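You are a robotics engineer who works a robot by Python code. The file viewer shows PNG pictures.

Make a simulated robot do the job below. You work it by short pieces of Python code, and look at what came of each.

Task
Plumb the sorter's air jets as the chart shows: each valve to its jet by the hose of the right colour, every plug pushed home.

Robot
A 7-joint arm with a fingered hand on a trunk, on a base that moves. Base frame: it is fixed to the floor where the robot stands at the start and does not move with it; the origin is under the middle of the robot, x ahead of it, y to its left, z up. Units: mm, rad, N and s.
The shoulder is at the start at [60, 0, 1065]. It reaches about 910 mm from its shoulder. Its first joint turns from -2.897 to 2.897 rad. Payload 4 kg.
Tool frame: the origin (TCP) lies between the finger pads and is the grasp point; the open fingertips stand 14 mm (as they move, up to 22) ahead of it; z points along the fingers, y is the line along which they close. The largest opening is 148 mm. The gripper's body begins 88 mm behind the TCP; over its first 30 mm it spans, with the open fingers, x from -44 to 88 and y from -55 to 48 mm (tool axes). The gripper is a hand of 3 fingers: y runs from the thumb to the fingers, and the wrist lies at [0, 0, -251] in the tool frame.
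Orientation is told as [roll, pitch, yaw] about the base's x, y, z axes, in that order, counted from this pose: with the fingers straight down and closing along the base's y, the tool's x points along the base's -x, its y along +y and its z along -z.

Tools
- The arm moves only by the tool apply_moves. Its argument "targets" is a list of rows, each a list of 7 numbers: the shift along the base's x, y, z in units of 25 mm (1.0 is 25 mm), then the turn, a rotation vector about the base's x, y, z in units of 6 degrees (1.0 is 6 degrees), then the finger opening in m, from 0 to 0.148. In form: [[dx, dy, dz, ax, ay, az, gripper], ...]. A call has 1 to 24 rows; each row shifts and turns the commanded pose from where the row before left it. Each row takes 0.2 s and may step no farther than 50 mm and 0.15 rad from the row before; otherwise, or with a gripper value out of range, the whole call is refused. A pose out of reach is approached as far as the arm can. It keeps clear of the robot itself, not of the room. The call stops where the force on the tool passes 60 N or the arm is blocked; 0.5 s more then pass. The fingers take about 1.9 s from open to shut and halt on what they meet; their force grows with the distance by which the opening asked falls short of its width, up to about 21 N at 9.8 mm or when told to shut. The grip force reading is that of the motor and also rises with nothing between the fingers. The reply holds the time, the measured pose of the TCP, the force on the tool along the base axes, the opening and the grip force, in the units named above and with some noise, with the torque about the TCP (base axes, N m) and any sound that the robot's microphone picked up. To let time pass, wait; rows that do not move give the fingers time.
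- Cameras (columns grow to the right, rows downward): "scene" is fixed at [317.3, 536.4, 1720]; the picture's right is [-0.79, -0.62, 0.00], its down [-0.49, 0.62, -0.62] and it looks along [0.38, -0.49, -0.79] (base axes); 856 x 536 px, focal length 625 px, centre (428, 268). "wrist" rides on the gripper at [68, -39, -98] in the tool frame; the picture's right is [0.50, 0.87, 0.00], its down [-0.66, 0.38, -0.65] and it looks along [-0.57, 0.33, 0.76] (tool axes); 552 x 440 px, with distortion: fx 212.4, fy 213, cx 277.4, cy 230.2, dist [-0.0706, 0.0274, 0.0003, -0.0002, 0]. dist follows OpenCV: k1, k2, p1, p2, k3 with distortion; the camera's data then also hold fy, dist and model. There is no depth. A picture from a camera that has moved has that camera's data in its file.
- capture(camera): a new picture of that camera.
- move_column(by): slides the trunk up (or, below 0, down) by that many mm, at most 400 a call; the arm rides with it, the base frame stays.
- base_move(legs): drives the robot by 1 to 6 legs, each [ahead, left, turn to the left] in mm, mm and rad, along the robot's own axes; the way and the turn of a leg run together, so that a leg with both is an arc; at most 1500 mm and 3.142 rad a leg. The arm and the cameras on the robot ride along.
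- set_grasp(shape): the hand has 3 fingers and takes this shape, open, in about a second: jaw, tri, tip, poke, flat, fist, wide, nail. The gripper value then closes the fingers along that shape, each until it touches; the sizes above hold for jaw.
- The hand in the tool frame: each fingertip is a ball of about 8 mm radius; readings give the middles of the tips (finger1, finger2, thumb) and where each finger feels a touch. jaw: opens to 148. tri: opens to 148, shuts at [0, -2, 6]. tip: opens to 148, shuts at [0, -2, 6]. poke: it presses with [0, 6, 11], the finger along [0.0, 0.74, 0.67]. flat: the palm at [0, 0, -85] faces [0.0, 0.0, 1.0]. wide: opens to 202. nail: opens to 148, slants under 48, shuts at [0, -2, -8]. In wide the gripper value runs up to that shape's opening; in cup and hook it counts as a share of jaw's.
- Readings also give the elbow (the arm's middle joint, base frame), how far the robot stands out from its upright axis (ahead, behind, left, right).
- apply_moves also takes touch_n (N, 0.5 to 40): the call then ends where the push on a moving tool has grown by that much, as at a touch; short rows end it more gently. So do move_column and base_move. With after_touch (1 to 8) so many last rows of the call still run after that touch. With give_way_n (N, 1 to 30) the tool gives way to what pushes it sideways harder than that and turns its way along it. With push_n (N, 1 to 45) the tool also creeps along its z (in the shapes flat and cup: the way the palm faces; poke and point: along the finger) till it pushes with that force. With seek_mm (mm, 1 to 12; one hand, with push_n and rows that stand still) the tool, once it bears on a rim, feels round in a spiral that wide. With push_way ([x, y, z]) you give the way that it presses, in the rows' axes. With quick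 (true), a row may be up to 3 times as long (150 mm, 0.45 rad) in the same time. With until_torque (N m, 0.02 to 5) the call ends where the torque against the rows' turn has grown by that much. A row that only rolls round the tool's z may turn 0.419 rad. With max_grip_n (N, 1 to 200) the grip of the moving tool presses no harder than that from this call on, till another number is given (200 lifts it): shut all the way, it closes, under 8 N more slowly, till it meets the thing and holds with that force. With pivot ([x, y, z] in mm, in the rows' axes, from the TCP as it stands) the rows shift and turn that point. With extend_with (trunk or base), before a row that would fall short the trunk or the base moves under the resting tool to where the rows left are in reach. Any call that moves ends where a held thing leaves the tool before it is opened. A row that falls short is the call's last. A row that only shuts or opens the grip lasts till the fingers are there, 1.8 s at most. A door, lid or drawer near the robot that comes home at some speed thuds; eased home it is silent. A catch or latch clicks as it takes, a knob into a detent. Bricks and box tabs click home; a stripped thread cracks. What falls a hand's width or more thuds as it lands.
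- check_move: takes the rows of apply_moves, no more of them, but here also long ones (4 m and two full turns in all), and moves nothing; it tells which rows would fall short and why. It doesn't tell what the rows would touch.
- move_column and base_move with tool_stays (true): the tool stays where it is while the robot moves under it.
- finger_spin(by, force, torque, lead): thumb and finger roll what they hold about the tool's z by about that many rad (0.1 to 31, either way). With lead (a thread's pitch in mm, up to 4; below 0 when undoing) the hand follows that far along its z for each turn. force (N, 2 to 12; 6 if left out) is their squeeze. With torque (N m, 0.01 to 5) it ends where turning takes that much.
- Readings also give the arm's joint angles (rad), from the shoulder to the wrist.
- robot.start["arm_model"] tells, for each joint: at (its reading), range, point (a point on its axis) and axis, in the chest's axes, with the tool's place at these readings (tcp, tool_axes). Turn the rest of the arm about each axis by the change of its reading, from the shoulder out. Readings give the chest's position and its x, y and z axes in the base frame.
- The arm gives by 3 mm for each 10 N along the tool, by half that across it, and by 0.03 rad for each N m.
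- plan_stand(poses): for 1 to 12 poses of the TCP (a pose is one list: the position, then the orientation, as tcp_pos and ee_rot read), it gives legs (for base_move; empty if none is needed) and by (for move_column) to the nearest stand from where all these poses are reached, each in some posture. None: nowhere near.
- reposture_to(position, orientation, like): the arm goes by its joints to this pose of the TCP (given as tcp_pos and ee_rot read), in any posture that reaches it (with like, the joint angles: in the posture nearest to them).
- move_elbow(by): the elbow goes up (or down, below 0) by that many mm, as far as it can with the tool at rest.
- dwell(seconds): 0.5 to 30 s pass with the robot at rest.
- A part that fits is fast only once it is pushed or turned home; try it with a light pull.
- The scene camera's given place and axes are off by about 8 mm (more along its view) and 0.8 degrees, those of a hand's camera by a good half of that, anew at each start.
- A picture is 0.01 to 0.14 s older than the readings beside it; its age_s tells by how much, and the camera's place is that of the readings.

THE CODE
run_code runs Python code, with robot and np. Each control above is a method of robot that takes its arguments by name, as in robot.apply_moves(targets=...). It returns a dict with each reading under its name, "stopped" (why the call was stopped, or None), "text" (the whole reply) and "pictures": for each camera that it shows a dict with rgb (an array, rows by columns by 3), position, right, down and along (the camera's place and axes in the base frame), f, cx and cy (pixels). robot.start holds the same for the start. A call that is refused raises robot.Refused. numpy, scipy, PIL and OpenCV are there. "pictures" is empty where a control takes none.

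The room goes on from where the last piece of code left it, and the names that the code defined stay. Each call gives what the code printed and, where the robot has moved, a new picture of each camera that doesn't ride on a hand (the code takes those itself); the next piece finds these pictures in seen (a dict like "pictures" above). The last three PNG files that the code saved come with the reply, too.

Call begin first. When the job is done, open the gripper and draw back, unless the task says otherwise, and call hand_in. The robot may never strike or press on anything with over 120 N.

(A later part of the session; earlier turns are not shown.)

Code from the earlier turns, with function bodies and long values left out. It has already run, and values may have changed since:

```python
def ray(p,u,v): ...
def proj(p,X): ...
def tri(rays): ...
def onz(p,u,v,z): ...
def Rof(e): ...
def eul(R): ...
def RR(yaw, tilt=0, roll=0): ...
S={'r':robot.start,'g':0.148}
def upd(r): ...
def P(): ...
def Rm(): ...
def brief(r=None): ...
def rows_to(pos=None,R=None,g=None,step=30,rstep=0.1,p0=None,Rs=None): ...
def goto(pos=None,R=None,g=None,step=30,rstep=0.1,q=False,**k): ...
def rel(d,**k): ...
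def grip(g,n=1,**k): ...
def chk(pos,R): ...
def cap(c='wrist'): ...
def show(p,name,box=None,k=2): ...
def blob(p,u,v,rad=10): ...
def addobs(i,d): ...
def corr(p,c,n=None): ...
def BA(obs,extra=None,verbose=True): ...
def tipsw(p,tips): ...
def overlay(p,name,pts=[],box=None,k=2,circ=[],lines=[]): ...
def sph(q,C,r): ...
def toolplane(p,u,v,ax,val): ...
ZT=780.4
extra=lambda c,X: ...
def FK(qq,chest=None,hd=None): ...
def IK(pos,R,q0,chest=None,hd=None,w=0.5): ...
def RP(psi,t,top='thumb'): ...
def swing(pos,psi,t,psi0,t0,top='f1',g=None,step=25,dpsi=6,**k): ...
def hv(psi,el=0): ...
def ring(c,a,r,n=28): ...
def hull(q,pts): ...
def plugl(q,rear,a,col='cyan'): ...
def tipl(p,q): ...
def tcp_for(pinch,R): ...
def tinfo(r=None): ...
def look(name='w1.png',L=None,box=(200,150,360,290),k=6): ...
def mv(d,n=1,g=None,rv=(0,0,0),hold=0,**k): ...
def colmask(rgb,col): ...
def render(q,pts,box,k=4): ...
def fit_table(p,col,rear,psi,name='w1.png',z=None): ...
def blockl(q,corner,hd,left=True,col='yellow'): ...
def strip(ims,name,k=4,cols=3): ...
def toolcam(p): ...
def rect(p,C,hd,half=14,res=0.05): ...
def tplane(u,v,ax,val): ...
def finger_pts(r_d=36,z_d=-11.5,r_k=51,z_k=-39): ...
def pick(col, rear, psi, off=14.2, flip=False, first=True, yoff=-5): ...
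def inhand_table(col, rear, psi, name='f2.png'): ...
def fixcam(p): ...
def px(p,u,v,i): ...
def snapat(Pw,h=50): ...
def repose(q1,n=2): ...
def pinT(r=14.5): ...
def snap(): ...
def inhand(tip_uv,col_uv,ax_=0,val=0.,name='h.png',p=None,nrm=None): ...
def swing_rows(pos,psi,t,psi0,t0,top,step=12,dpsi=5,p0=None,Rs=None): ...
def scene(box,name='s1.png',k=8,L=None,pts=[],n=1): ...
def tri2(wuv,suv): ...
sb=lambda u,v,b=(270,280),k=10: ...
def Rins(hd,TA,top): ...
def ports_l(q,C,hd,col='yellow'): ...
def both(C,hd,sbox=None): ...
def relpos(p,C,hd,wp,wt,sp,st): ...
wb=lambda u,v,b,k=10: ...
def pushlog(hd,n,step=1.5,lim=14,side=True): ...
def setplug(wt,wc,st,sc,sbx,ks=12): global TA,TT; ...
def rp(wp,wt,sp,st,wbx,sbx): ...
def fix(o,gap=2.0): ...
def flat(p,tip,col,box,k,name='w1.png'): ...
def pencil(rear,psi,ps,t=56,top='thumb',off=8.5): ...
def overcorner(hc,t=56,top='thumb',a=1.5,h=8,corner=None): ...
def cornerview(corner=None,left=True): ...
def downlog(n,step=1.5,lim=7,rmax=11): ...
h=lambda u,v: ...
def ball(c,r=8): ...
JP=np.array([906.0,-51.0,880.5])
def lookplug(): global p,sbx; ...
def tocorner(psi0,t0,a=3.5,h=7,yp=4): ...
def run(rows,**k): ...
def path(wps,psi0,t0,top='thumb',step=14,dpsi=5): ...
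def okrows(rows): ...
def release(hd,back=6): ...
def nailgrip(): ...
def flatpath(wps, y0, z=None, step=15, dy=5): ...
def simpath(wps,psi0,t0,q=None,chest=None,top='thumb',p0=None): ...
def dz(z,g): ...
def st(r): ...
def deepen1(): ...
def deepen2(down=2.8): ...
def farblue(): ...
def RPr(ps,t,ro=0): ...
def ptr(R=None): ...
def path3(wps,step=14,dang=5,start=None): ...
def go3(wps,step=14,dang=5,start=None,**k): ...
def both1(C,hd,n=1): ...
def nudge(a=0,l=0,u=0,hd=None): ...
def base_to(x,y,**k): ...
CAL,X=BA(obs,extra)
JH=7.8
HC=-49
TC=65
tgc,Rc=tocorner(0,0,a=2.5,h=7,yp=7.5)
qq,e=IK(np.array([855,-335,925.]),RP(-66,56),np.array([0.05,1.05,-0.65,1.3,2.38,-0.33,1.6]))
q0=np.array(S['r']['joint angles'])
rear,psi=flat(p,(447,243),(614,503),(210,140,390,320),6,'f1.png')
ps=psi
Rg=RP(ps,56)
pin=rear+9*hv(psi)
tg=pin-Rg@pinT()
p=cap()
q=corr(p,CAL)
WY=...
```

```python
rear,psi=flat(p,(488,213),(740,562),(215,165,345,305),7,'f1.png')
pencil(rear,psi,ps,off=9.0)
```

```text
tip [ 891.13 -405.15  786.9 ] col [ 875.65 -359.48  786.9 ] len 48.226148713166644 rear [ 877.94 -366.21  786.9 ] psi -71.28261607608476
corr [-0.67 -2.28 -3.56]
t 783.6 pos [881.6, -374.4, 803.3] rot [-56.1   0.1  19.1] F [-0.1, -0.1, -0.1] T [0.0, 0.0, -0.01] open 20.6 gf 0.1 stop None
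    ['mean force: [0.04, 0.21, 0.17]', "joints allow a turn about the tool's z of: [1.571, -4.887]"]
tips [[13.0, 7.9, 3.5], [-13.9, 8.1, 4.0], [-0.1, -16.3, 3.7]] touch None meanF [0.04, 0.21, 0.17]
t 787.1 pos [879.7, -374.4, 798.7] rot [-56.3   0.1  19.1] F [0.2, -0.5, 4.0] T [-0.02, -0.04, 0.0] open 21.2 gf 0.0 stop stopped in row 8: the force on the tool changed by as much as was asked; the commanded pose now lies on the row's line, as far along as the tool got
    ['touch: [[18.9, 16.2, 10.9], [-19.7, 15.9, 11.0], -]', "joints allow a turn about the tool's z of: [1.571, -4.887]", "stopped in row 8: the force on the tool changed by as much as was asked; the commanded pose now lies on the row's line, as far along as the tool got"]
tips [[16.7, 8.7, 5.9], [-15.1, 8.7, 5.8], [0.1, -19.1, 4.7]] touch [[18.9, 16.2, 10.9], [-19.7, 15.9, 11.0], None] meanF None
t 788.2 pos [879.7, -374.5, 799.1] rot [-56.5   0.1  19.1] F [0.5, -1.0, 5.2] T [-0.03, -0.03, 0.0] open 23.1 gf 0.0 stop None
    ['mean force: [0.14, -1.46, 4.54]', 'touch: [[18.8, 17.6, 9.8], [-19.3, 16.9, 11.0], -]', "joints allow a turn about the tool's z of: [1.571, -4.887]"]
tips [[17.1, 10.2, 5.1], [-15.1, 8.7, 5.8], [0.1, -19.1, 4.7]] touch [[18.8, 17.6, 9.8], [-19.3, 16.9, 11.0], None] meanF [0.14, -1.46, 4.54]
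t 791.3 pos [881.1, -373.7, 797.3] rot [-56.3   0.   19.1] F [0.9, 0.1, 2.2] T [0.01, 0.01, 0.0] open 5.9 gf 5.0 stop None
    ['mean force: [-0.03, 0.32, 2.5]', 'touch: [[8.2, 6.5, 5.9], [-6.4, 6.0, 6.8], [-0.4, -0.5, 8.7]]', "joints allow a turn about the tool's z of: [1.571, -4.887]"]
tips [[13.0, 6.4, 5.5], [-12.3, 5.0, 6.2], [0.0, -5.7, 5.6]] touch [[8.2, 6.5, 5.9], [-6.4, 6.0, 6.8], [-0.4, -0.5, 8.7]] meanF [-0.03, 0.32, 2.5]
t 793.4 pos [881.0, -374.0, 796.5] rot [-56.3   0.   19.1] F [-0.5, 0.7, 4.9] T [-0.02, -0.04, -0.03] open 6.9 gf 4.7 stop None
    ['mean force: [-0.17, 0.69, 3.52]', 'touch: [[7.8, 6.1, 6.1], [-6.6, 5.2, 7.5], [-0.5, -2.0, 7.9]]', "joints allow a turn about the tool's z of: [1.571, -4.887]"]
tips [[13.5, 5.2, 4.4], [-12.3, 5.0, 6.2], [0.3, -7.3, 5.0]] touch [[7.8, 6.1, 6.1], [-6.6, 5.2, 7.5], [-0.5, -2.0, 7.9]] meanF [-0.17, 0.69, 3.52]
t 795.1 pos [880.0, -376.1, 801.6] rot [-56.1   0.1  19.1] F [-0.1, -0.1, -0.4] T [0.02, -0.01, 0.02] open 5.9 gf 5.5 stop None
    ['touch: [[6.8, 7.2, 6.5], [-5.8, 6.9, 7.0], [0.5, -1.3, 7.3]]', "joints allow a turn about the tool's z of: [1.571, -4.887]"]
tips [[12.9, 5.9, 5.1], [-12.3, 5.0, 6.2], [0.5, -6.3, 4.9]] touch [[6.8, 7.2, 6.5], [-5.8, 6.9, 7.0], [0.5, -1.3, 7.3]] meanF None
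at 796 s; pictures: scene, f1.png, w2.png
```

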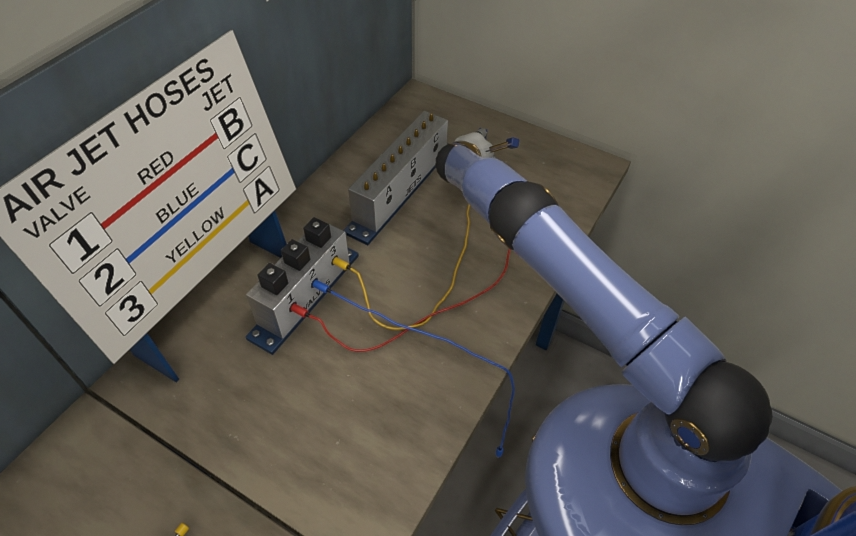

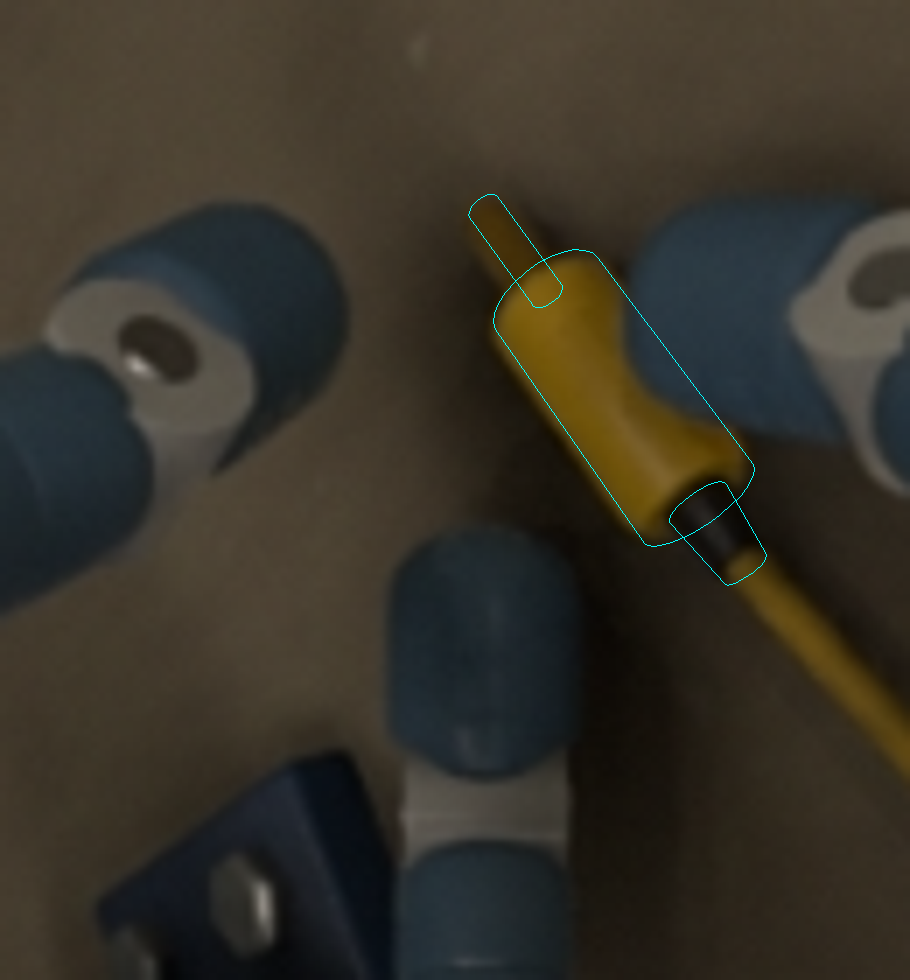

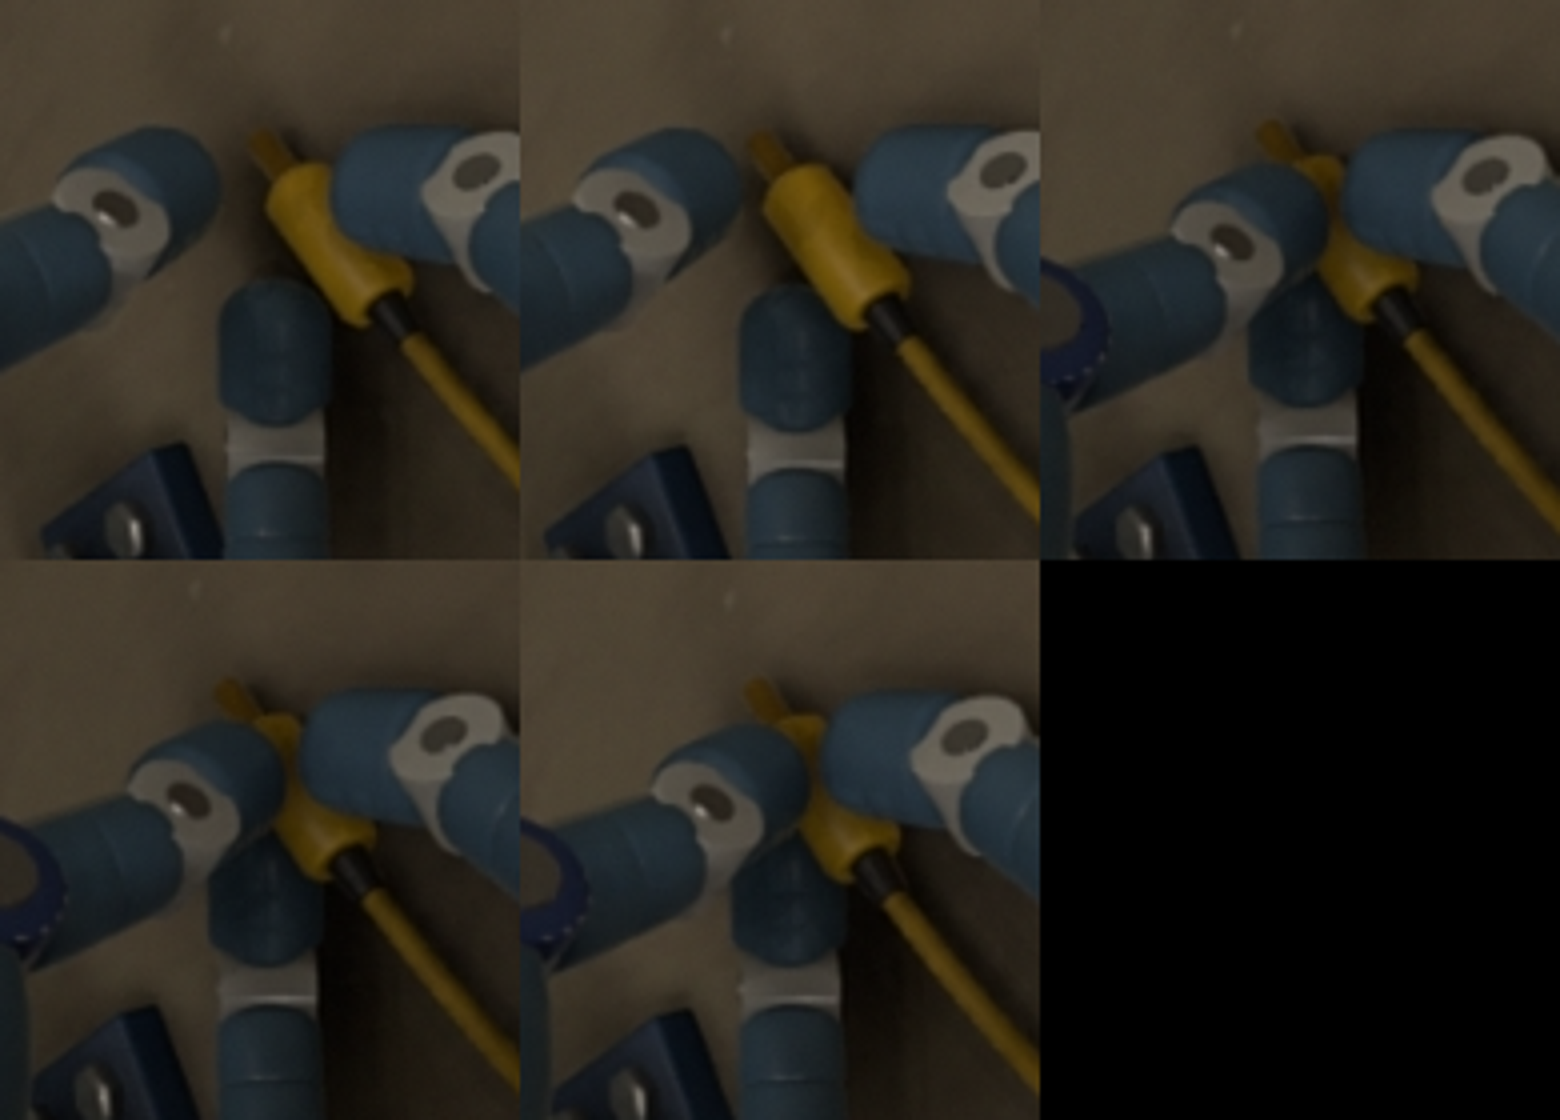

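```python
go3(WY,step=14,max_grip_n=4); tinfo()
d=tgc-P(); r=run([[*map(float,d/25),0,0,0,0],dz(0,0),dz(0,0)],touch_n=2.5); st(r)
p=cap(); q=corr(fixcam(p),CAL); overlay(p,'w1.png',k=7,box=(215,165,345,305),lines=blockl(q,JP,7.4))
```

```text
every row is in reach
t 807.0 pos [905.9, -44.5, 905.1] rot [-65.   -0.1  40.8] F [-0.3, -0.4, -0.3] T [0.03, 0.02, 0.01] open 6.0 gf 3.9 stop None
    ['touch: [[6.8, 7.8, 7.5], [-5.5, 6.5, 7.0], [-0.3, 0.5, 9.8]]', "joints allow a turn about the tool's z of: [1.222, -5.411]"]
[-0.737, 1.176, -0.949, 1.599, 2.168, -0.26, 2.213] [507.9, 256.6, 1174.3] [-49.2  65.    0.1]
tips [[13.5, 5.6, 5.5], [-13.0, 6.6, 6.6], [0.5, -6.3, 4.9]] touch [[6.8, 7.8, 7.5], [-5.5, 6.5, 7.0], [-0.3, 0.5, 9.8]] meanF None
[902.0, -48.6, 903.1] F [0.23, 0.37, 0.39] op 6.2 gf 3.8 [[13.5, 5.6, 5.5], [-11.9, 5.5, 5.6], [0.5, -6.3, 4.9]] [[6.6, 7.8, 6.2], [-5.5, 7.6, 7.3], [0.0, 0.3, 9.3]] None
at 809 s; pictures: scene, w1.png
```

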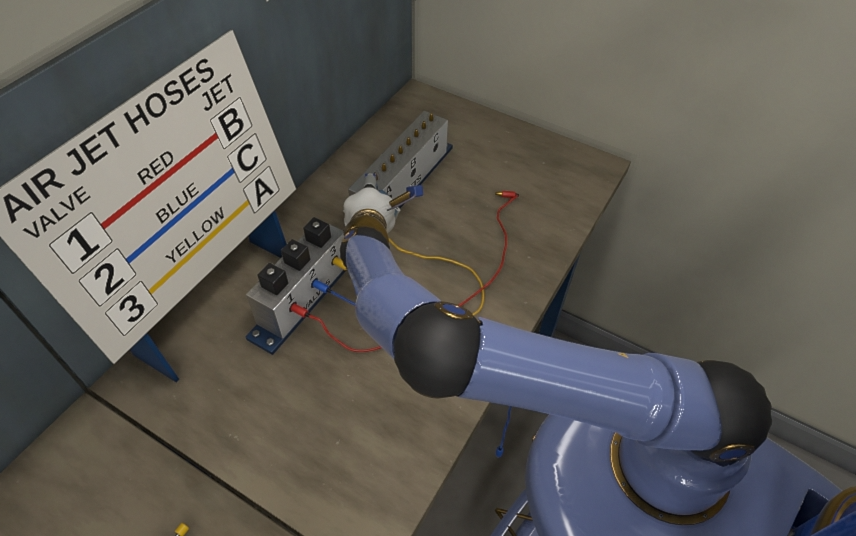

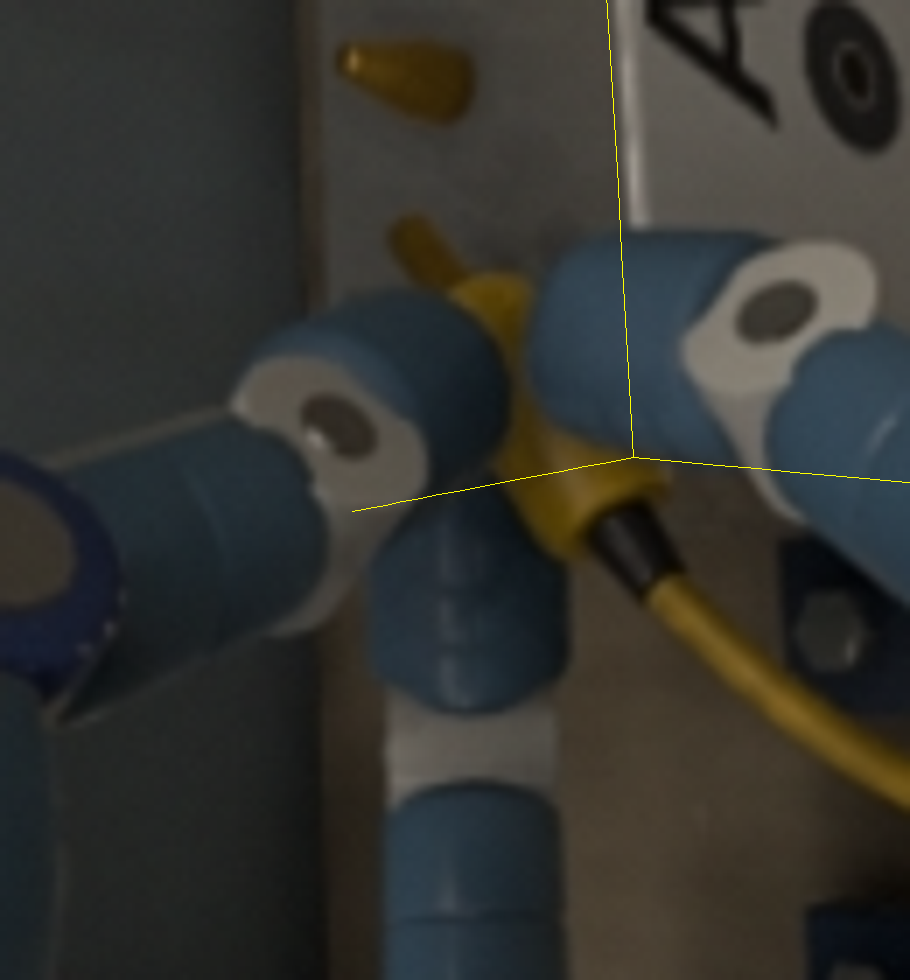

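```python
deepen1()
```

```text
[901.9, -48.3, 899.2] F [0.2, -1.0, 1.3] op 7.5 gf 3.9 [[12.3, 5.4, 5.1], [-12.1, 3.8, 4.8], [0.5, -6.3, 4.9]] [[7.1, 7.5, 5.8], [-6.0, 5.4, 7.2], [0.2, -0.7, 7.3]] STOP
[901.3, -46.5, 896.5] F [-0.24, -0.61, 3.12] op 8.7 gf 0.0 [[13.3, 5.6, 6.5], [-12.2, 5.3, 6.0], [-0.2, -7.3, 5.1]] [[8.7, 5.8, 6.3], [-5.9, 4.3, 5.8], [-0.4, -2.6, 8.0]] None
[900.8, -48.4, 892.5] F [0.25, 0.44, 4.19] op 15.2 gf 4.7 [[13.9, 8.4, 4.0], [-13.9, 6.1, 4.7], [0.3, -11.8, 5.2]] [[6.3, 4.5, 2.3], [-5.4, 4.1, 4.1], [0.7, -5.6, 7.7]] None
[900.7, -48.8, 892.0] F [-0.42, 0.6, 1.91] op 14.5 gf 0.0 [[12.9, 7.2, 4.9], [-13.7, 3.7, 5.1], [-0.7, -12.6, 5.4]] [[7.2, 5.4, 3.5], [-8.8, 3.7, 10.0], [0.3, -7.2, 8.6]] None
[902.0, -47.5, 891.6] F [-0.6, -0.31, 1.43] op 14.9 gf 4.3 [[11.4, 7.5, 5.1], [-12.9, 5.4, 4.9], [-0.7, -12.6, 5.4]] [[6.8, 4.1, 3.9], [-7.5, 3.6, 4.2], [-0.1, -6.6, 8.4]] None
at 824 s; pictures: scene, w1.png
```

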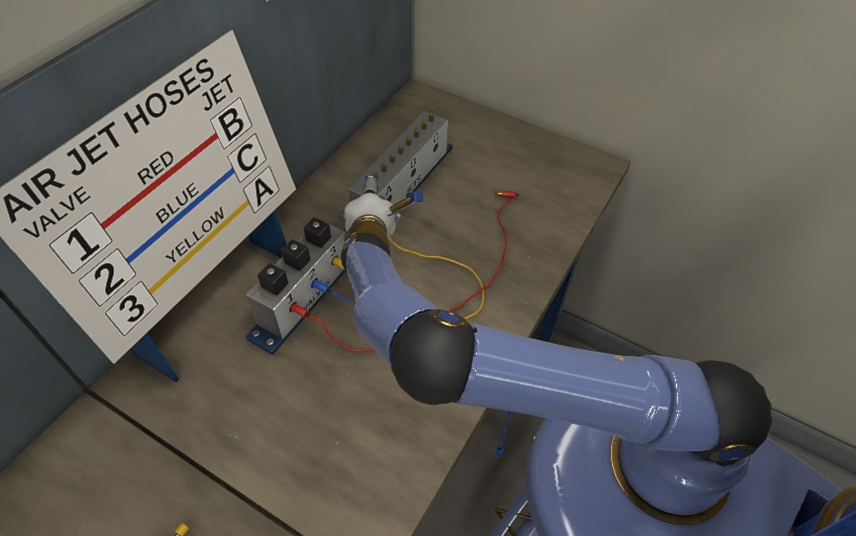

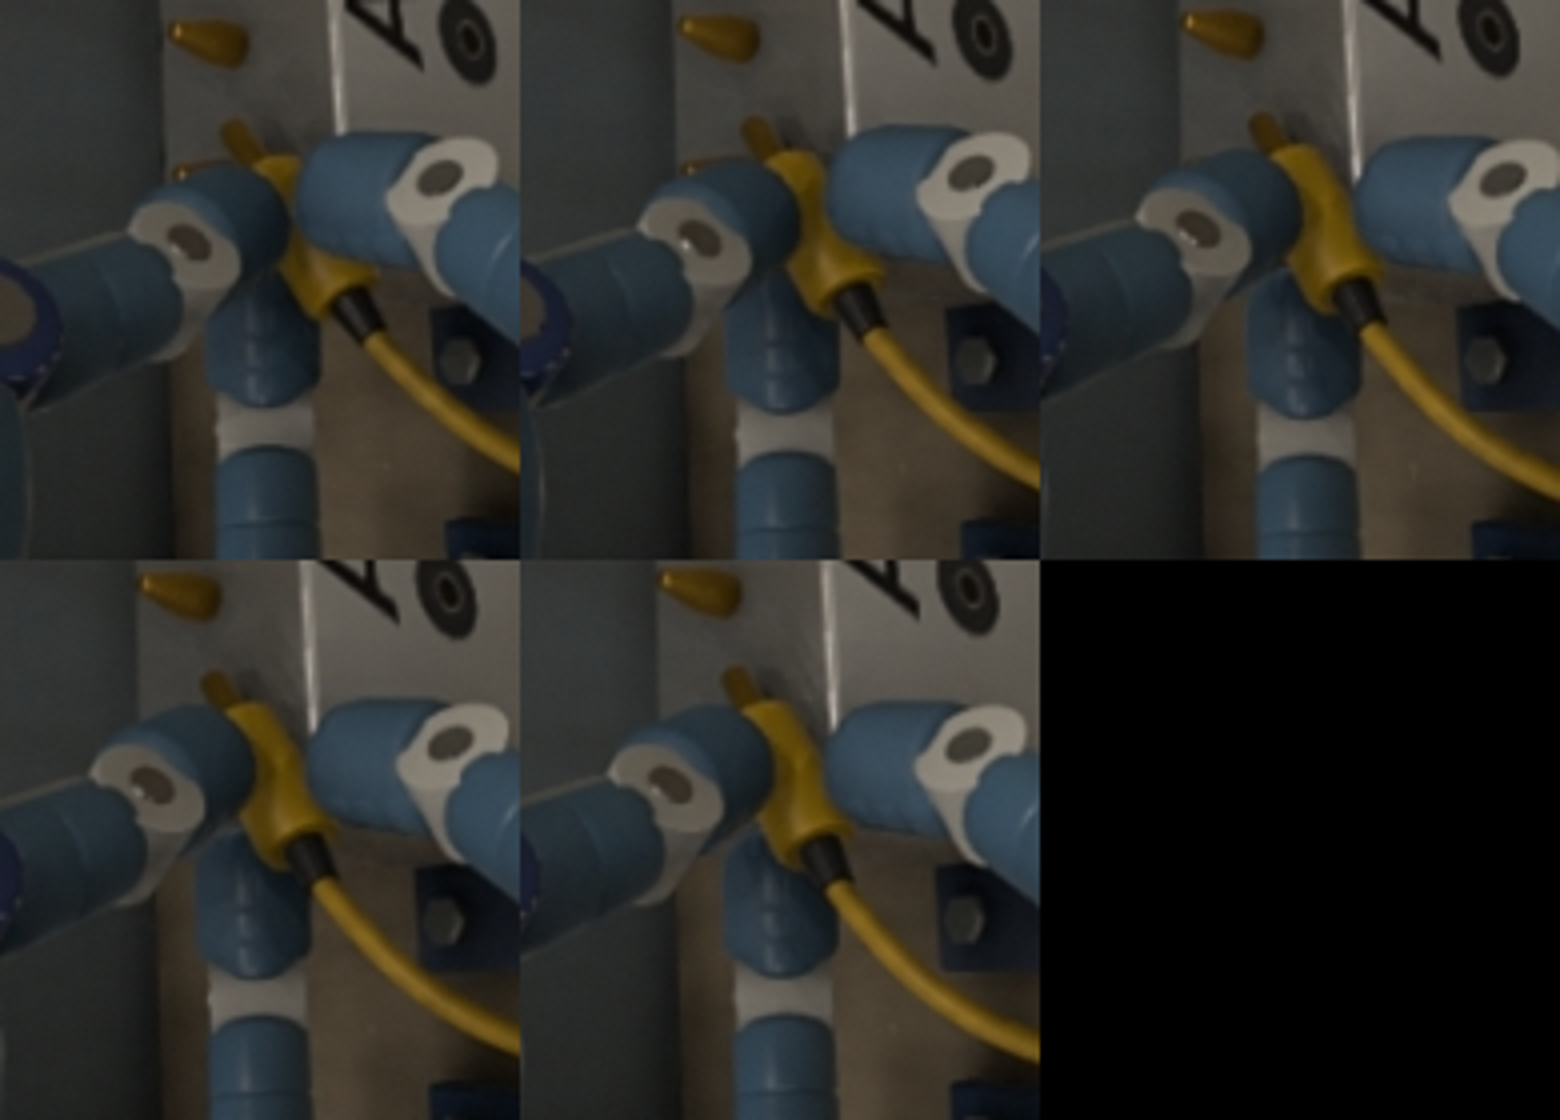

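```python
def deepen2(down=2.0,back=2.5):
    ims=[]
    b=-back*hv(HC)/25
    r=run([dz(3,0),dz(0,0),[b[0],b[1],0,0,0,0,0],dz(0,0),dz(0,0),dz(-2,0),dz(-1,0),dz(-down/2,0),dz(-down/2,0),dz(0,0),dz(0,0)]); st(r); ims.append(snap())
    r=run([dz(-1.0,0),dz(-.5,.0175)]+[dz(0,.0175)]*3); st(r); ims.append(snap())
    r=run([dz(0,0)]*4,max_grip_n=6); st(r); ims.append(snap())
    b=(-4*hv(HC)+[0,0,7])/25/5
    r=run([[*map(float,b),0,0,0,0]]*5+[dz(0,0)]*2); st(r); ims.append(snap())
    r=run([dz(0,0)]*4,max_grip_n=14); st(r); ims.append(snap())
    strip(ims,'w1.png',k=4,cols=3)
deepen2()
```

```text
[899.3, -45.8, 891.0] F [-0.29, 0.03, 4.31] op 14.3 gf 6.0 [[11.9, 6.2, 5.6], [-12.8, 3.2, 3.5], [-0.7, -12.6, 5.4]] [[5.6, 4.3, 3.8], [-6.8, 1.8, 4.5], [-1.4, -7.6, 8.6]] None
[899.6, -44.8, 888.8] F [-0.73, 0.7, 3.18] op 17.8 gf 0.1 [[13.5, 7.3, 5.1], [-13.8, 4.3, 3.8], [0.1, -17.4, 5.1]] [None, None, [0.2, -10.5, 8.5]] None
[900.4, -45.4, 888.5] F [0.01, 0.13, 2.42] op 13.9 gf 5.1 [[9.3, 4.4, 6.0], [-10.3, 5.4, 6.1], [-0.8, -17.1, 4.5]] [[6.3, 1.9, 4.4], [-5.4, 1.5, 3.9], [0.1, -12.0, 7.6]] None
[896.2, -42.9, 894.1] F [-0.24, 0.22, -0.14] op 13.8 gf 5.8 [[9.8, 5.0, 5.1], [-9.9, 5.3, 4.9], [-0.8, -16.6, 6.5]] [[6.0, 0.5, 3.2], [-5.5, -0.4, 4.0], [0.4, -12.1, 6.3]] None
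[896.2, -43.0, 893.9] F [-0.13, -0.08, 0.26] op 13.2 gf 13.8 [[9.2, 3.9, 4.7], [-9.2, 4.3, 4.9], [-0.1, -17.1, 5.5]] [[5.1, 1.1, 4.0], [-5.3, 0.1, 4.2], [-0.7, -12.6, 7.3]] None
at 838 s; pictures: scene, w1.png
```

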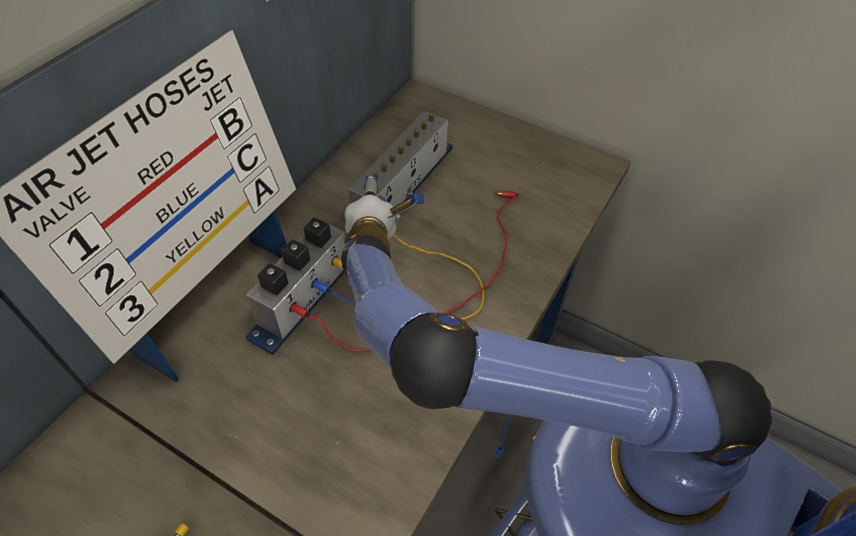

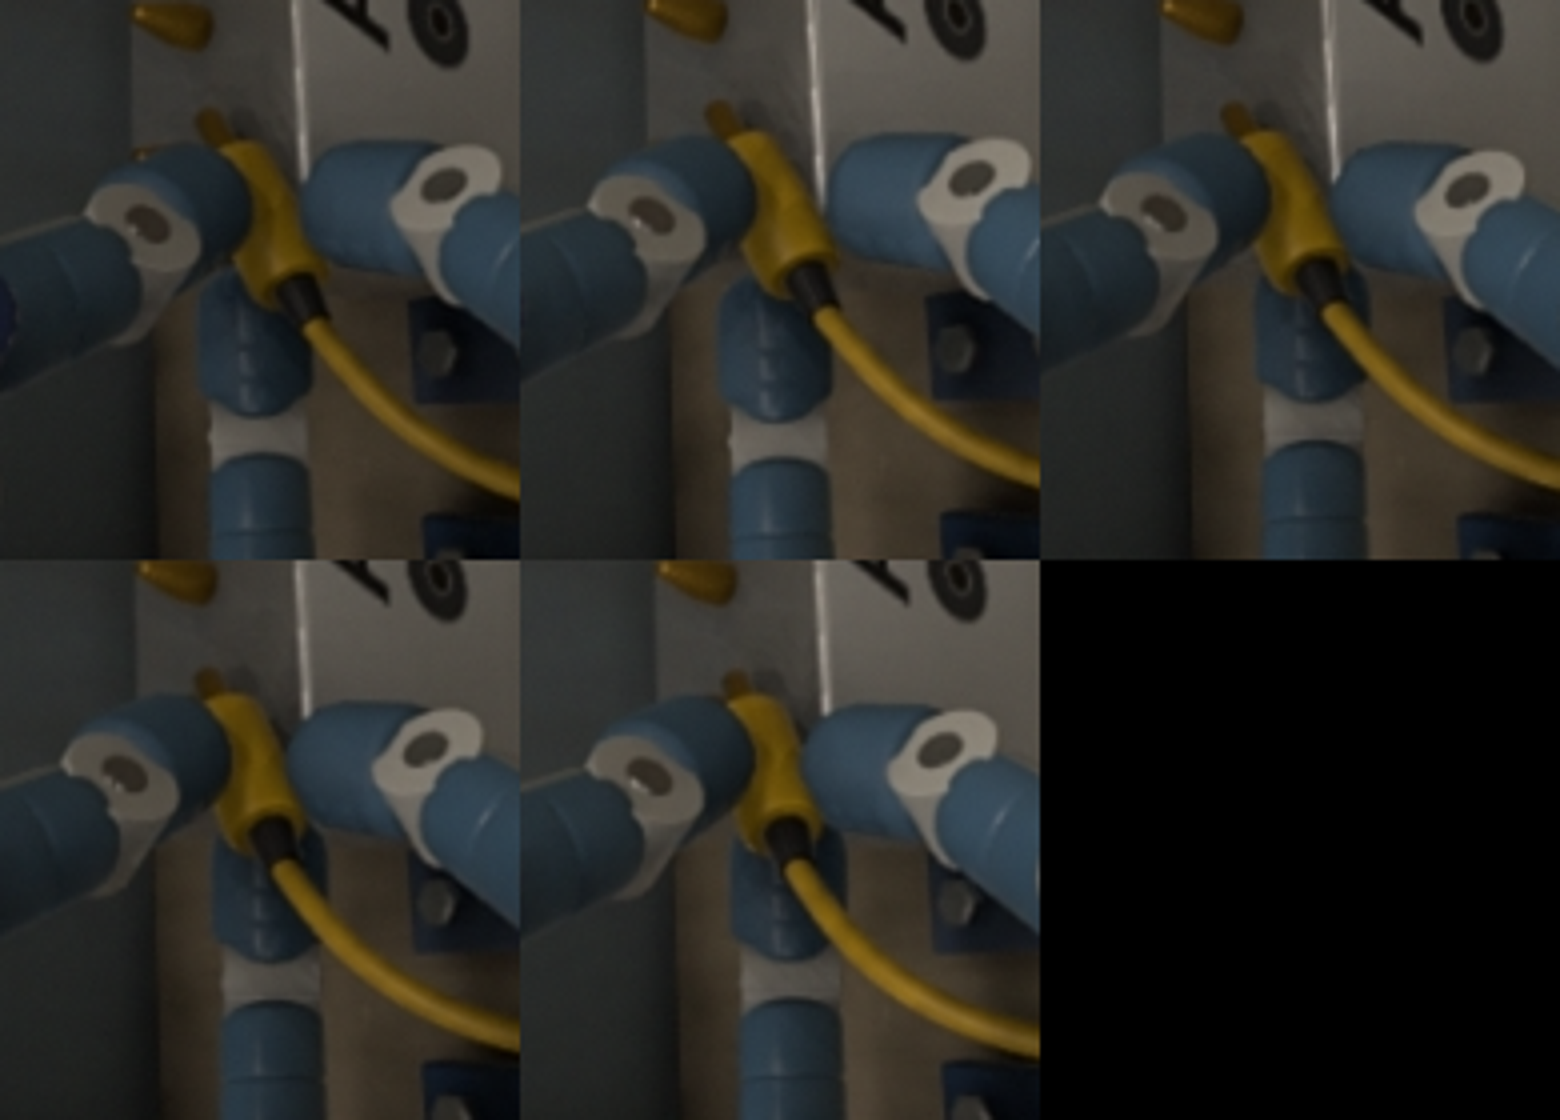

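```python
scene((0,0,856,536),k=1.8)
p=cap(); show(p,'w1.png')
wps=[((890,-36,918),-49,58,0),((870,-40,925),-40,52,0),((840,-70,925),-15,55,0),((830,-105,890),7.8,70,0),(X['A']-60*hv(7.8)+[0,0,3],7.8,78,0)]
rows=path3(wps); print(len(rows)); okrows(rows)
print(robot.check_move(targets=rows[:24])['text'])
```

```text
21
every row is in reach
every row is in reach
fingertips at the last pose, as now bent (base frame): [[858.0, -116.0, 840.0], [856.0, -99.0, 840.0], [861.0, -107.0, 860.0]]
at 844 s; pictures: scene, s1.png, w1.png
```

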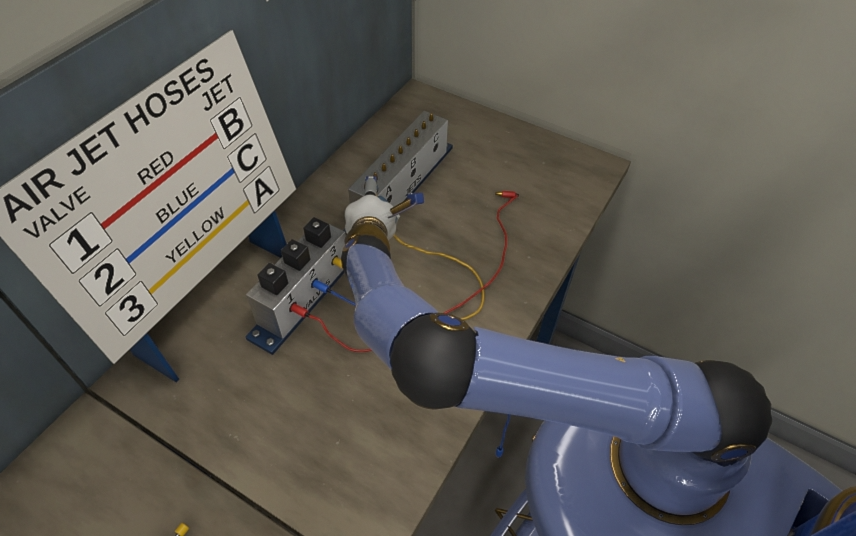

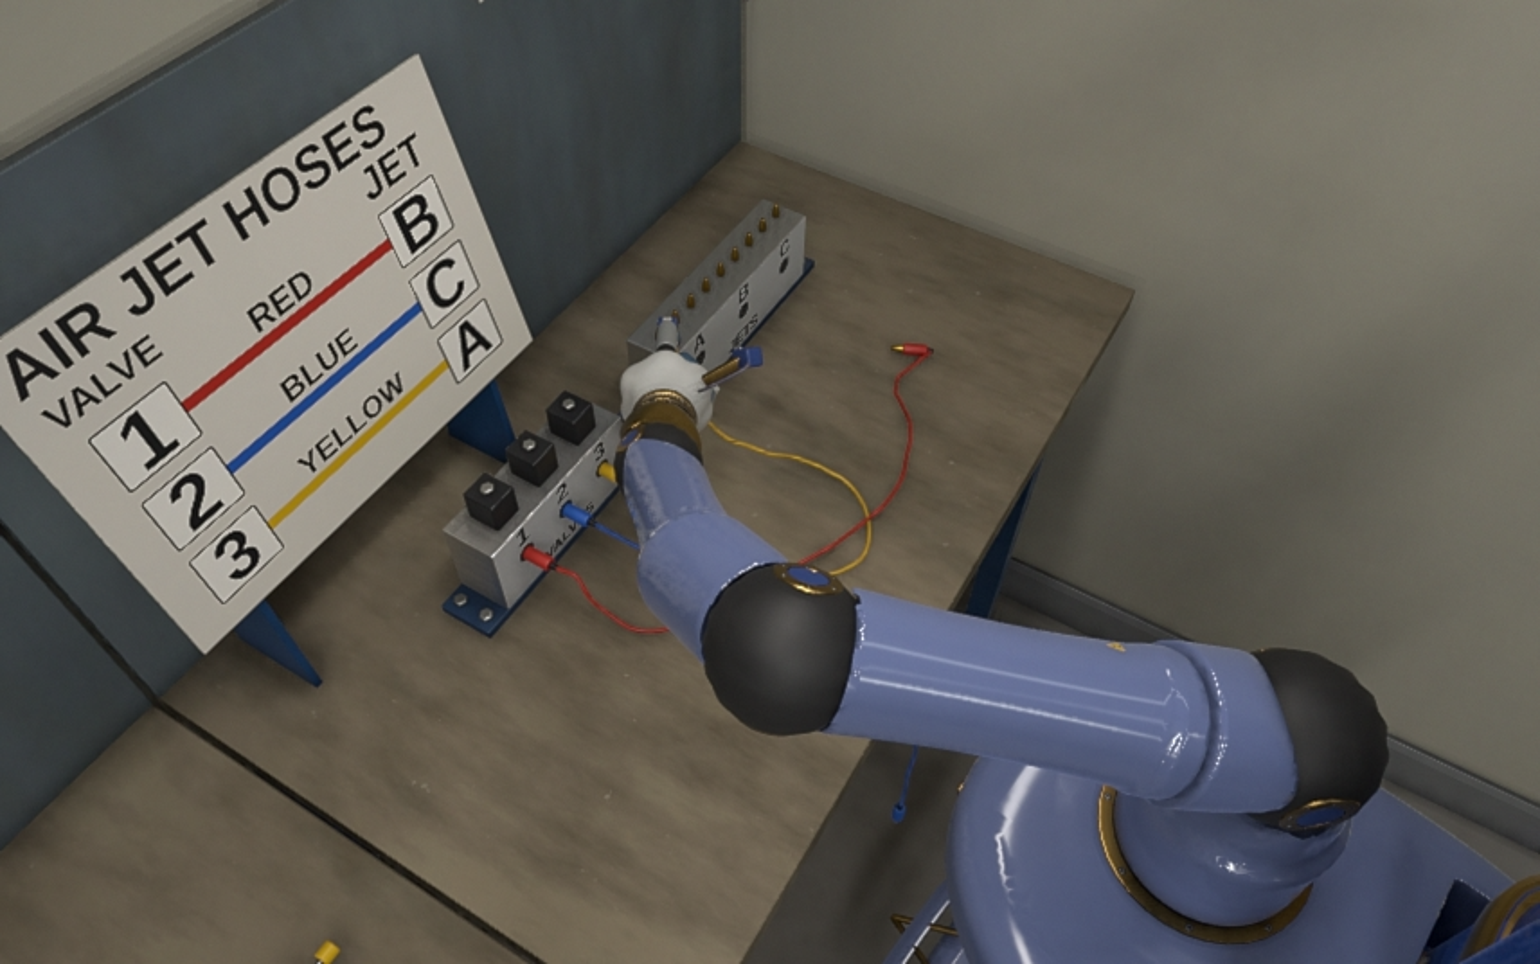

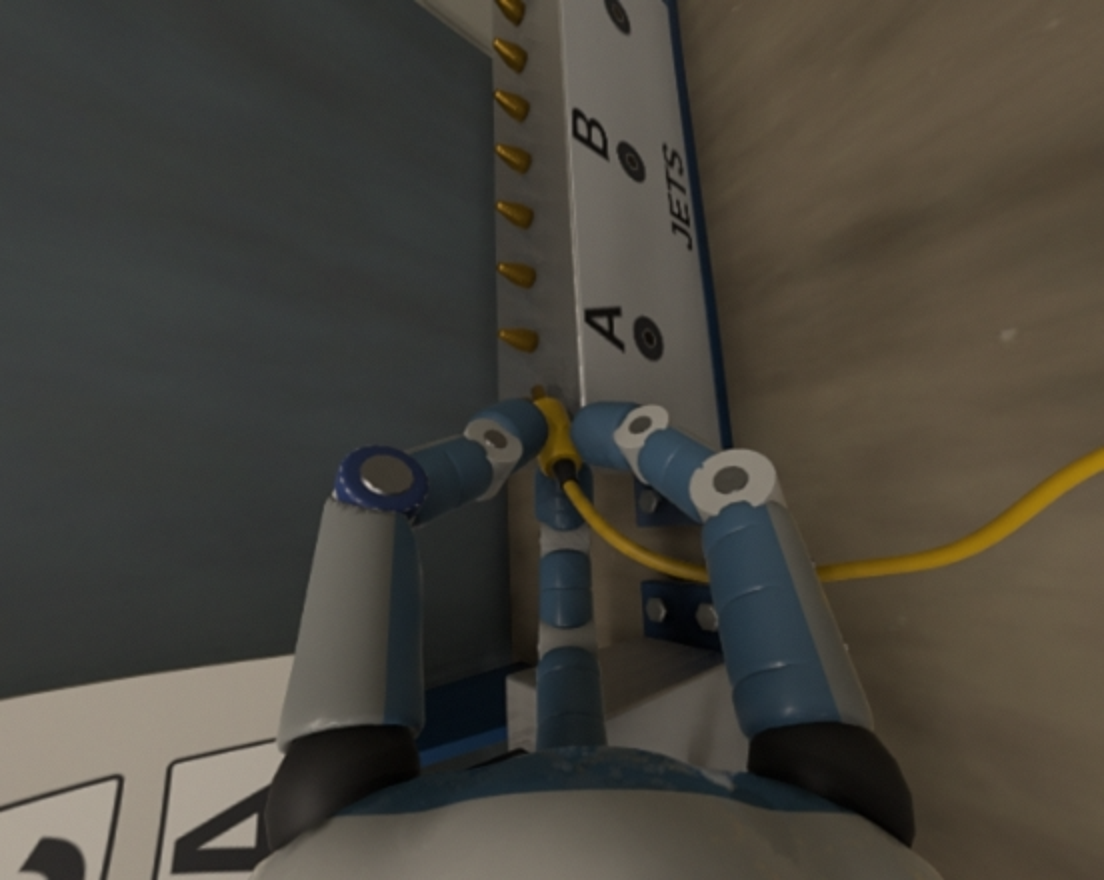

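```python
go3(wps[:2],max_grip_n=9)
go3(wps[2:4])
scene((300,100,600,330),k=4)
```

```text
every row is in reach
t 848.8 pos [870.8, -39.0, 925.2] rot [-51.9   0.2  50.4] F [0.0, 0.2, -0.8] T [0.01, 0.0, 0.01] open 12.9 gf 9.0 stop None
    ['touch: [[6.0, 0.3, 4.4], [-5.4, -0.2, 5.0], [-0.1, -11.1, 7.2]]', "joints allow a turn about the tool's z of: [1.745, -5.236]"]
[-0.644, 0.848, -0.82, 1.794, 2.065, -0.103, 1.953] [482.7, 206.3, 1270.2] [-39.8  51.9  -0.3]
every row is in reach
t 852.3 pos [828.0, -107.2, 891.4] rot [-70.1   0.1  97.7] F [0.3, -0.2, 0.2] T [0.02, -0.02, -0.04] open 13.7 gf 8.7 stop None
    ['touch: [[5.8, 0.6, 4.6], [-5.7, 0.8, 5.2], [1.2, -9.8, 6.4]]', "joints allow a turn about the tool's z of: [4.014, -4.189]"]
[-0.347, 1.33, -1.131, 2.021, 2.714, 1.559, 1.042] [570.8, 148.2, 1128.2] [ 7.7 70.1 -0.1]
at 853 s; pictures: scene, s1.png
```

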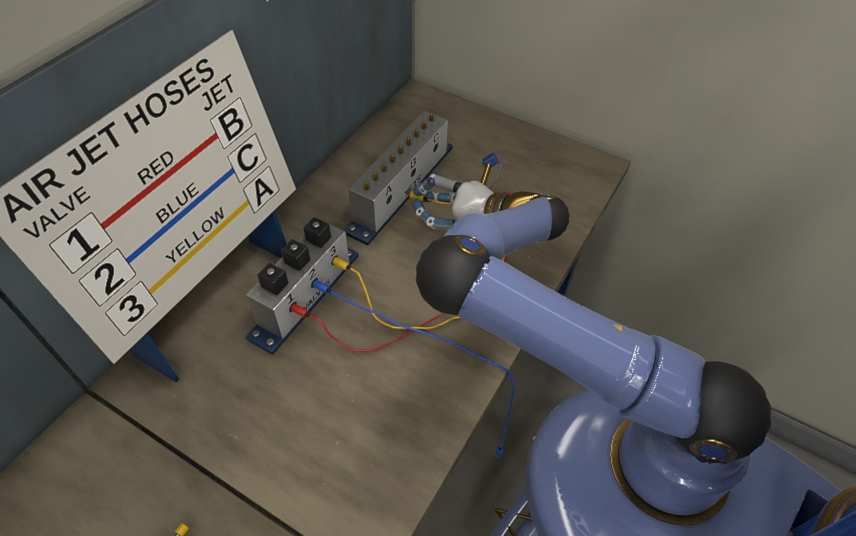

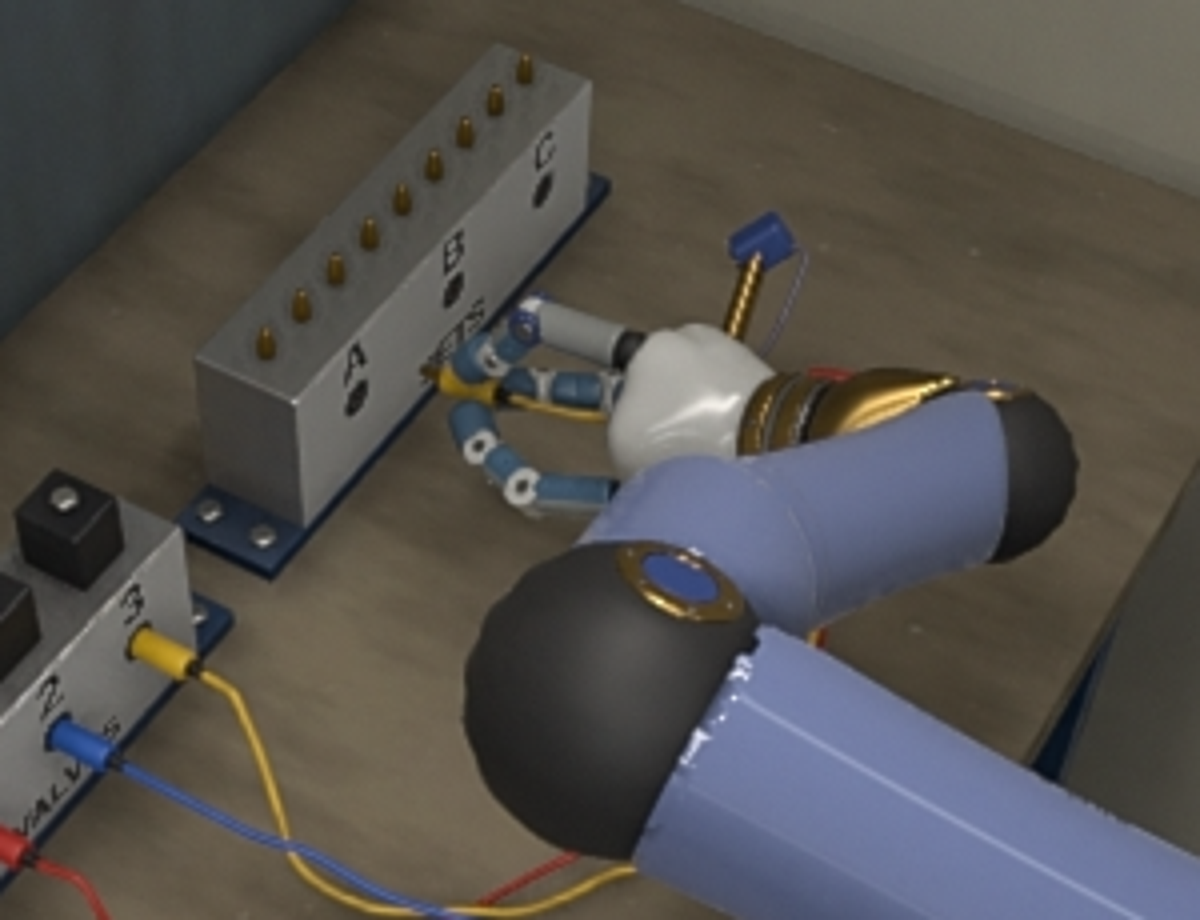

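```python
C=X['A']; HD=JH
go3([(X['A']-65*hv(7.8)+[0,0,5],7.8,78,0)])
r=run([dz(0,0)]*4,max_grip_n=14); st(r)
lookplug()
```

```text
every row is in reach
t 857.6 pos [849.9, -109.3, 848.2] rot [-77.9  -0.3  97.8] F [-0.1, 1.1, 0.0] T [0.0, 0.02, 0.01] open 13.0 gf 8.8 stop None
    ['touch: [[6.2, 1.0, 4.0], [-5.0, 1.0, 5.8], [-0.3, -11.4, 5.4]]', "joints allow a turn about the tool's z of: [4.538, -3.84]"]
[-0.202, 1.372, -0.892, 1.887, 2.861, 1.578, 0.852] [583.2, 104.7, 1110.6] [ 7.9 77.9  0.3]
[849.7, -109.5, 848.4] F [0.4, -0.03, -0.09] op 13.4 gf 13.9 [[9.1, 5.5, 5.7], [-8.9, 4.9, 4.7], [0.3, -15.0, 4.7]] [[6.4, 1.3, 4.0], [-5.2, 1.1, 5.0], [-0.2, -10.2, 4.8]] None
(np.int64(367), np.int64(169), np.int64(447), np.int64(249))
at 862 s; pictures: scene, w1.png, s1.png
```

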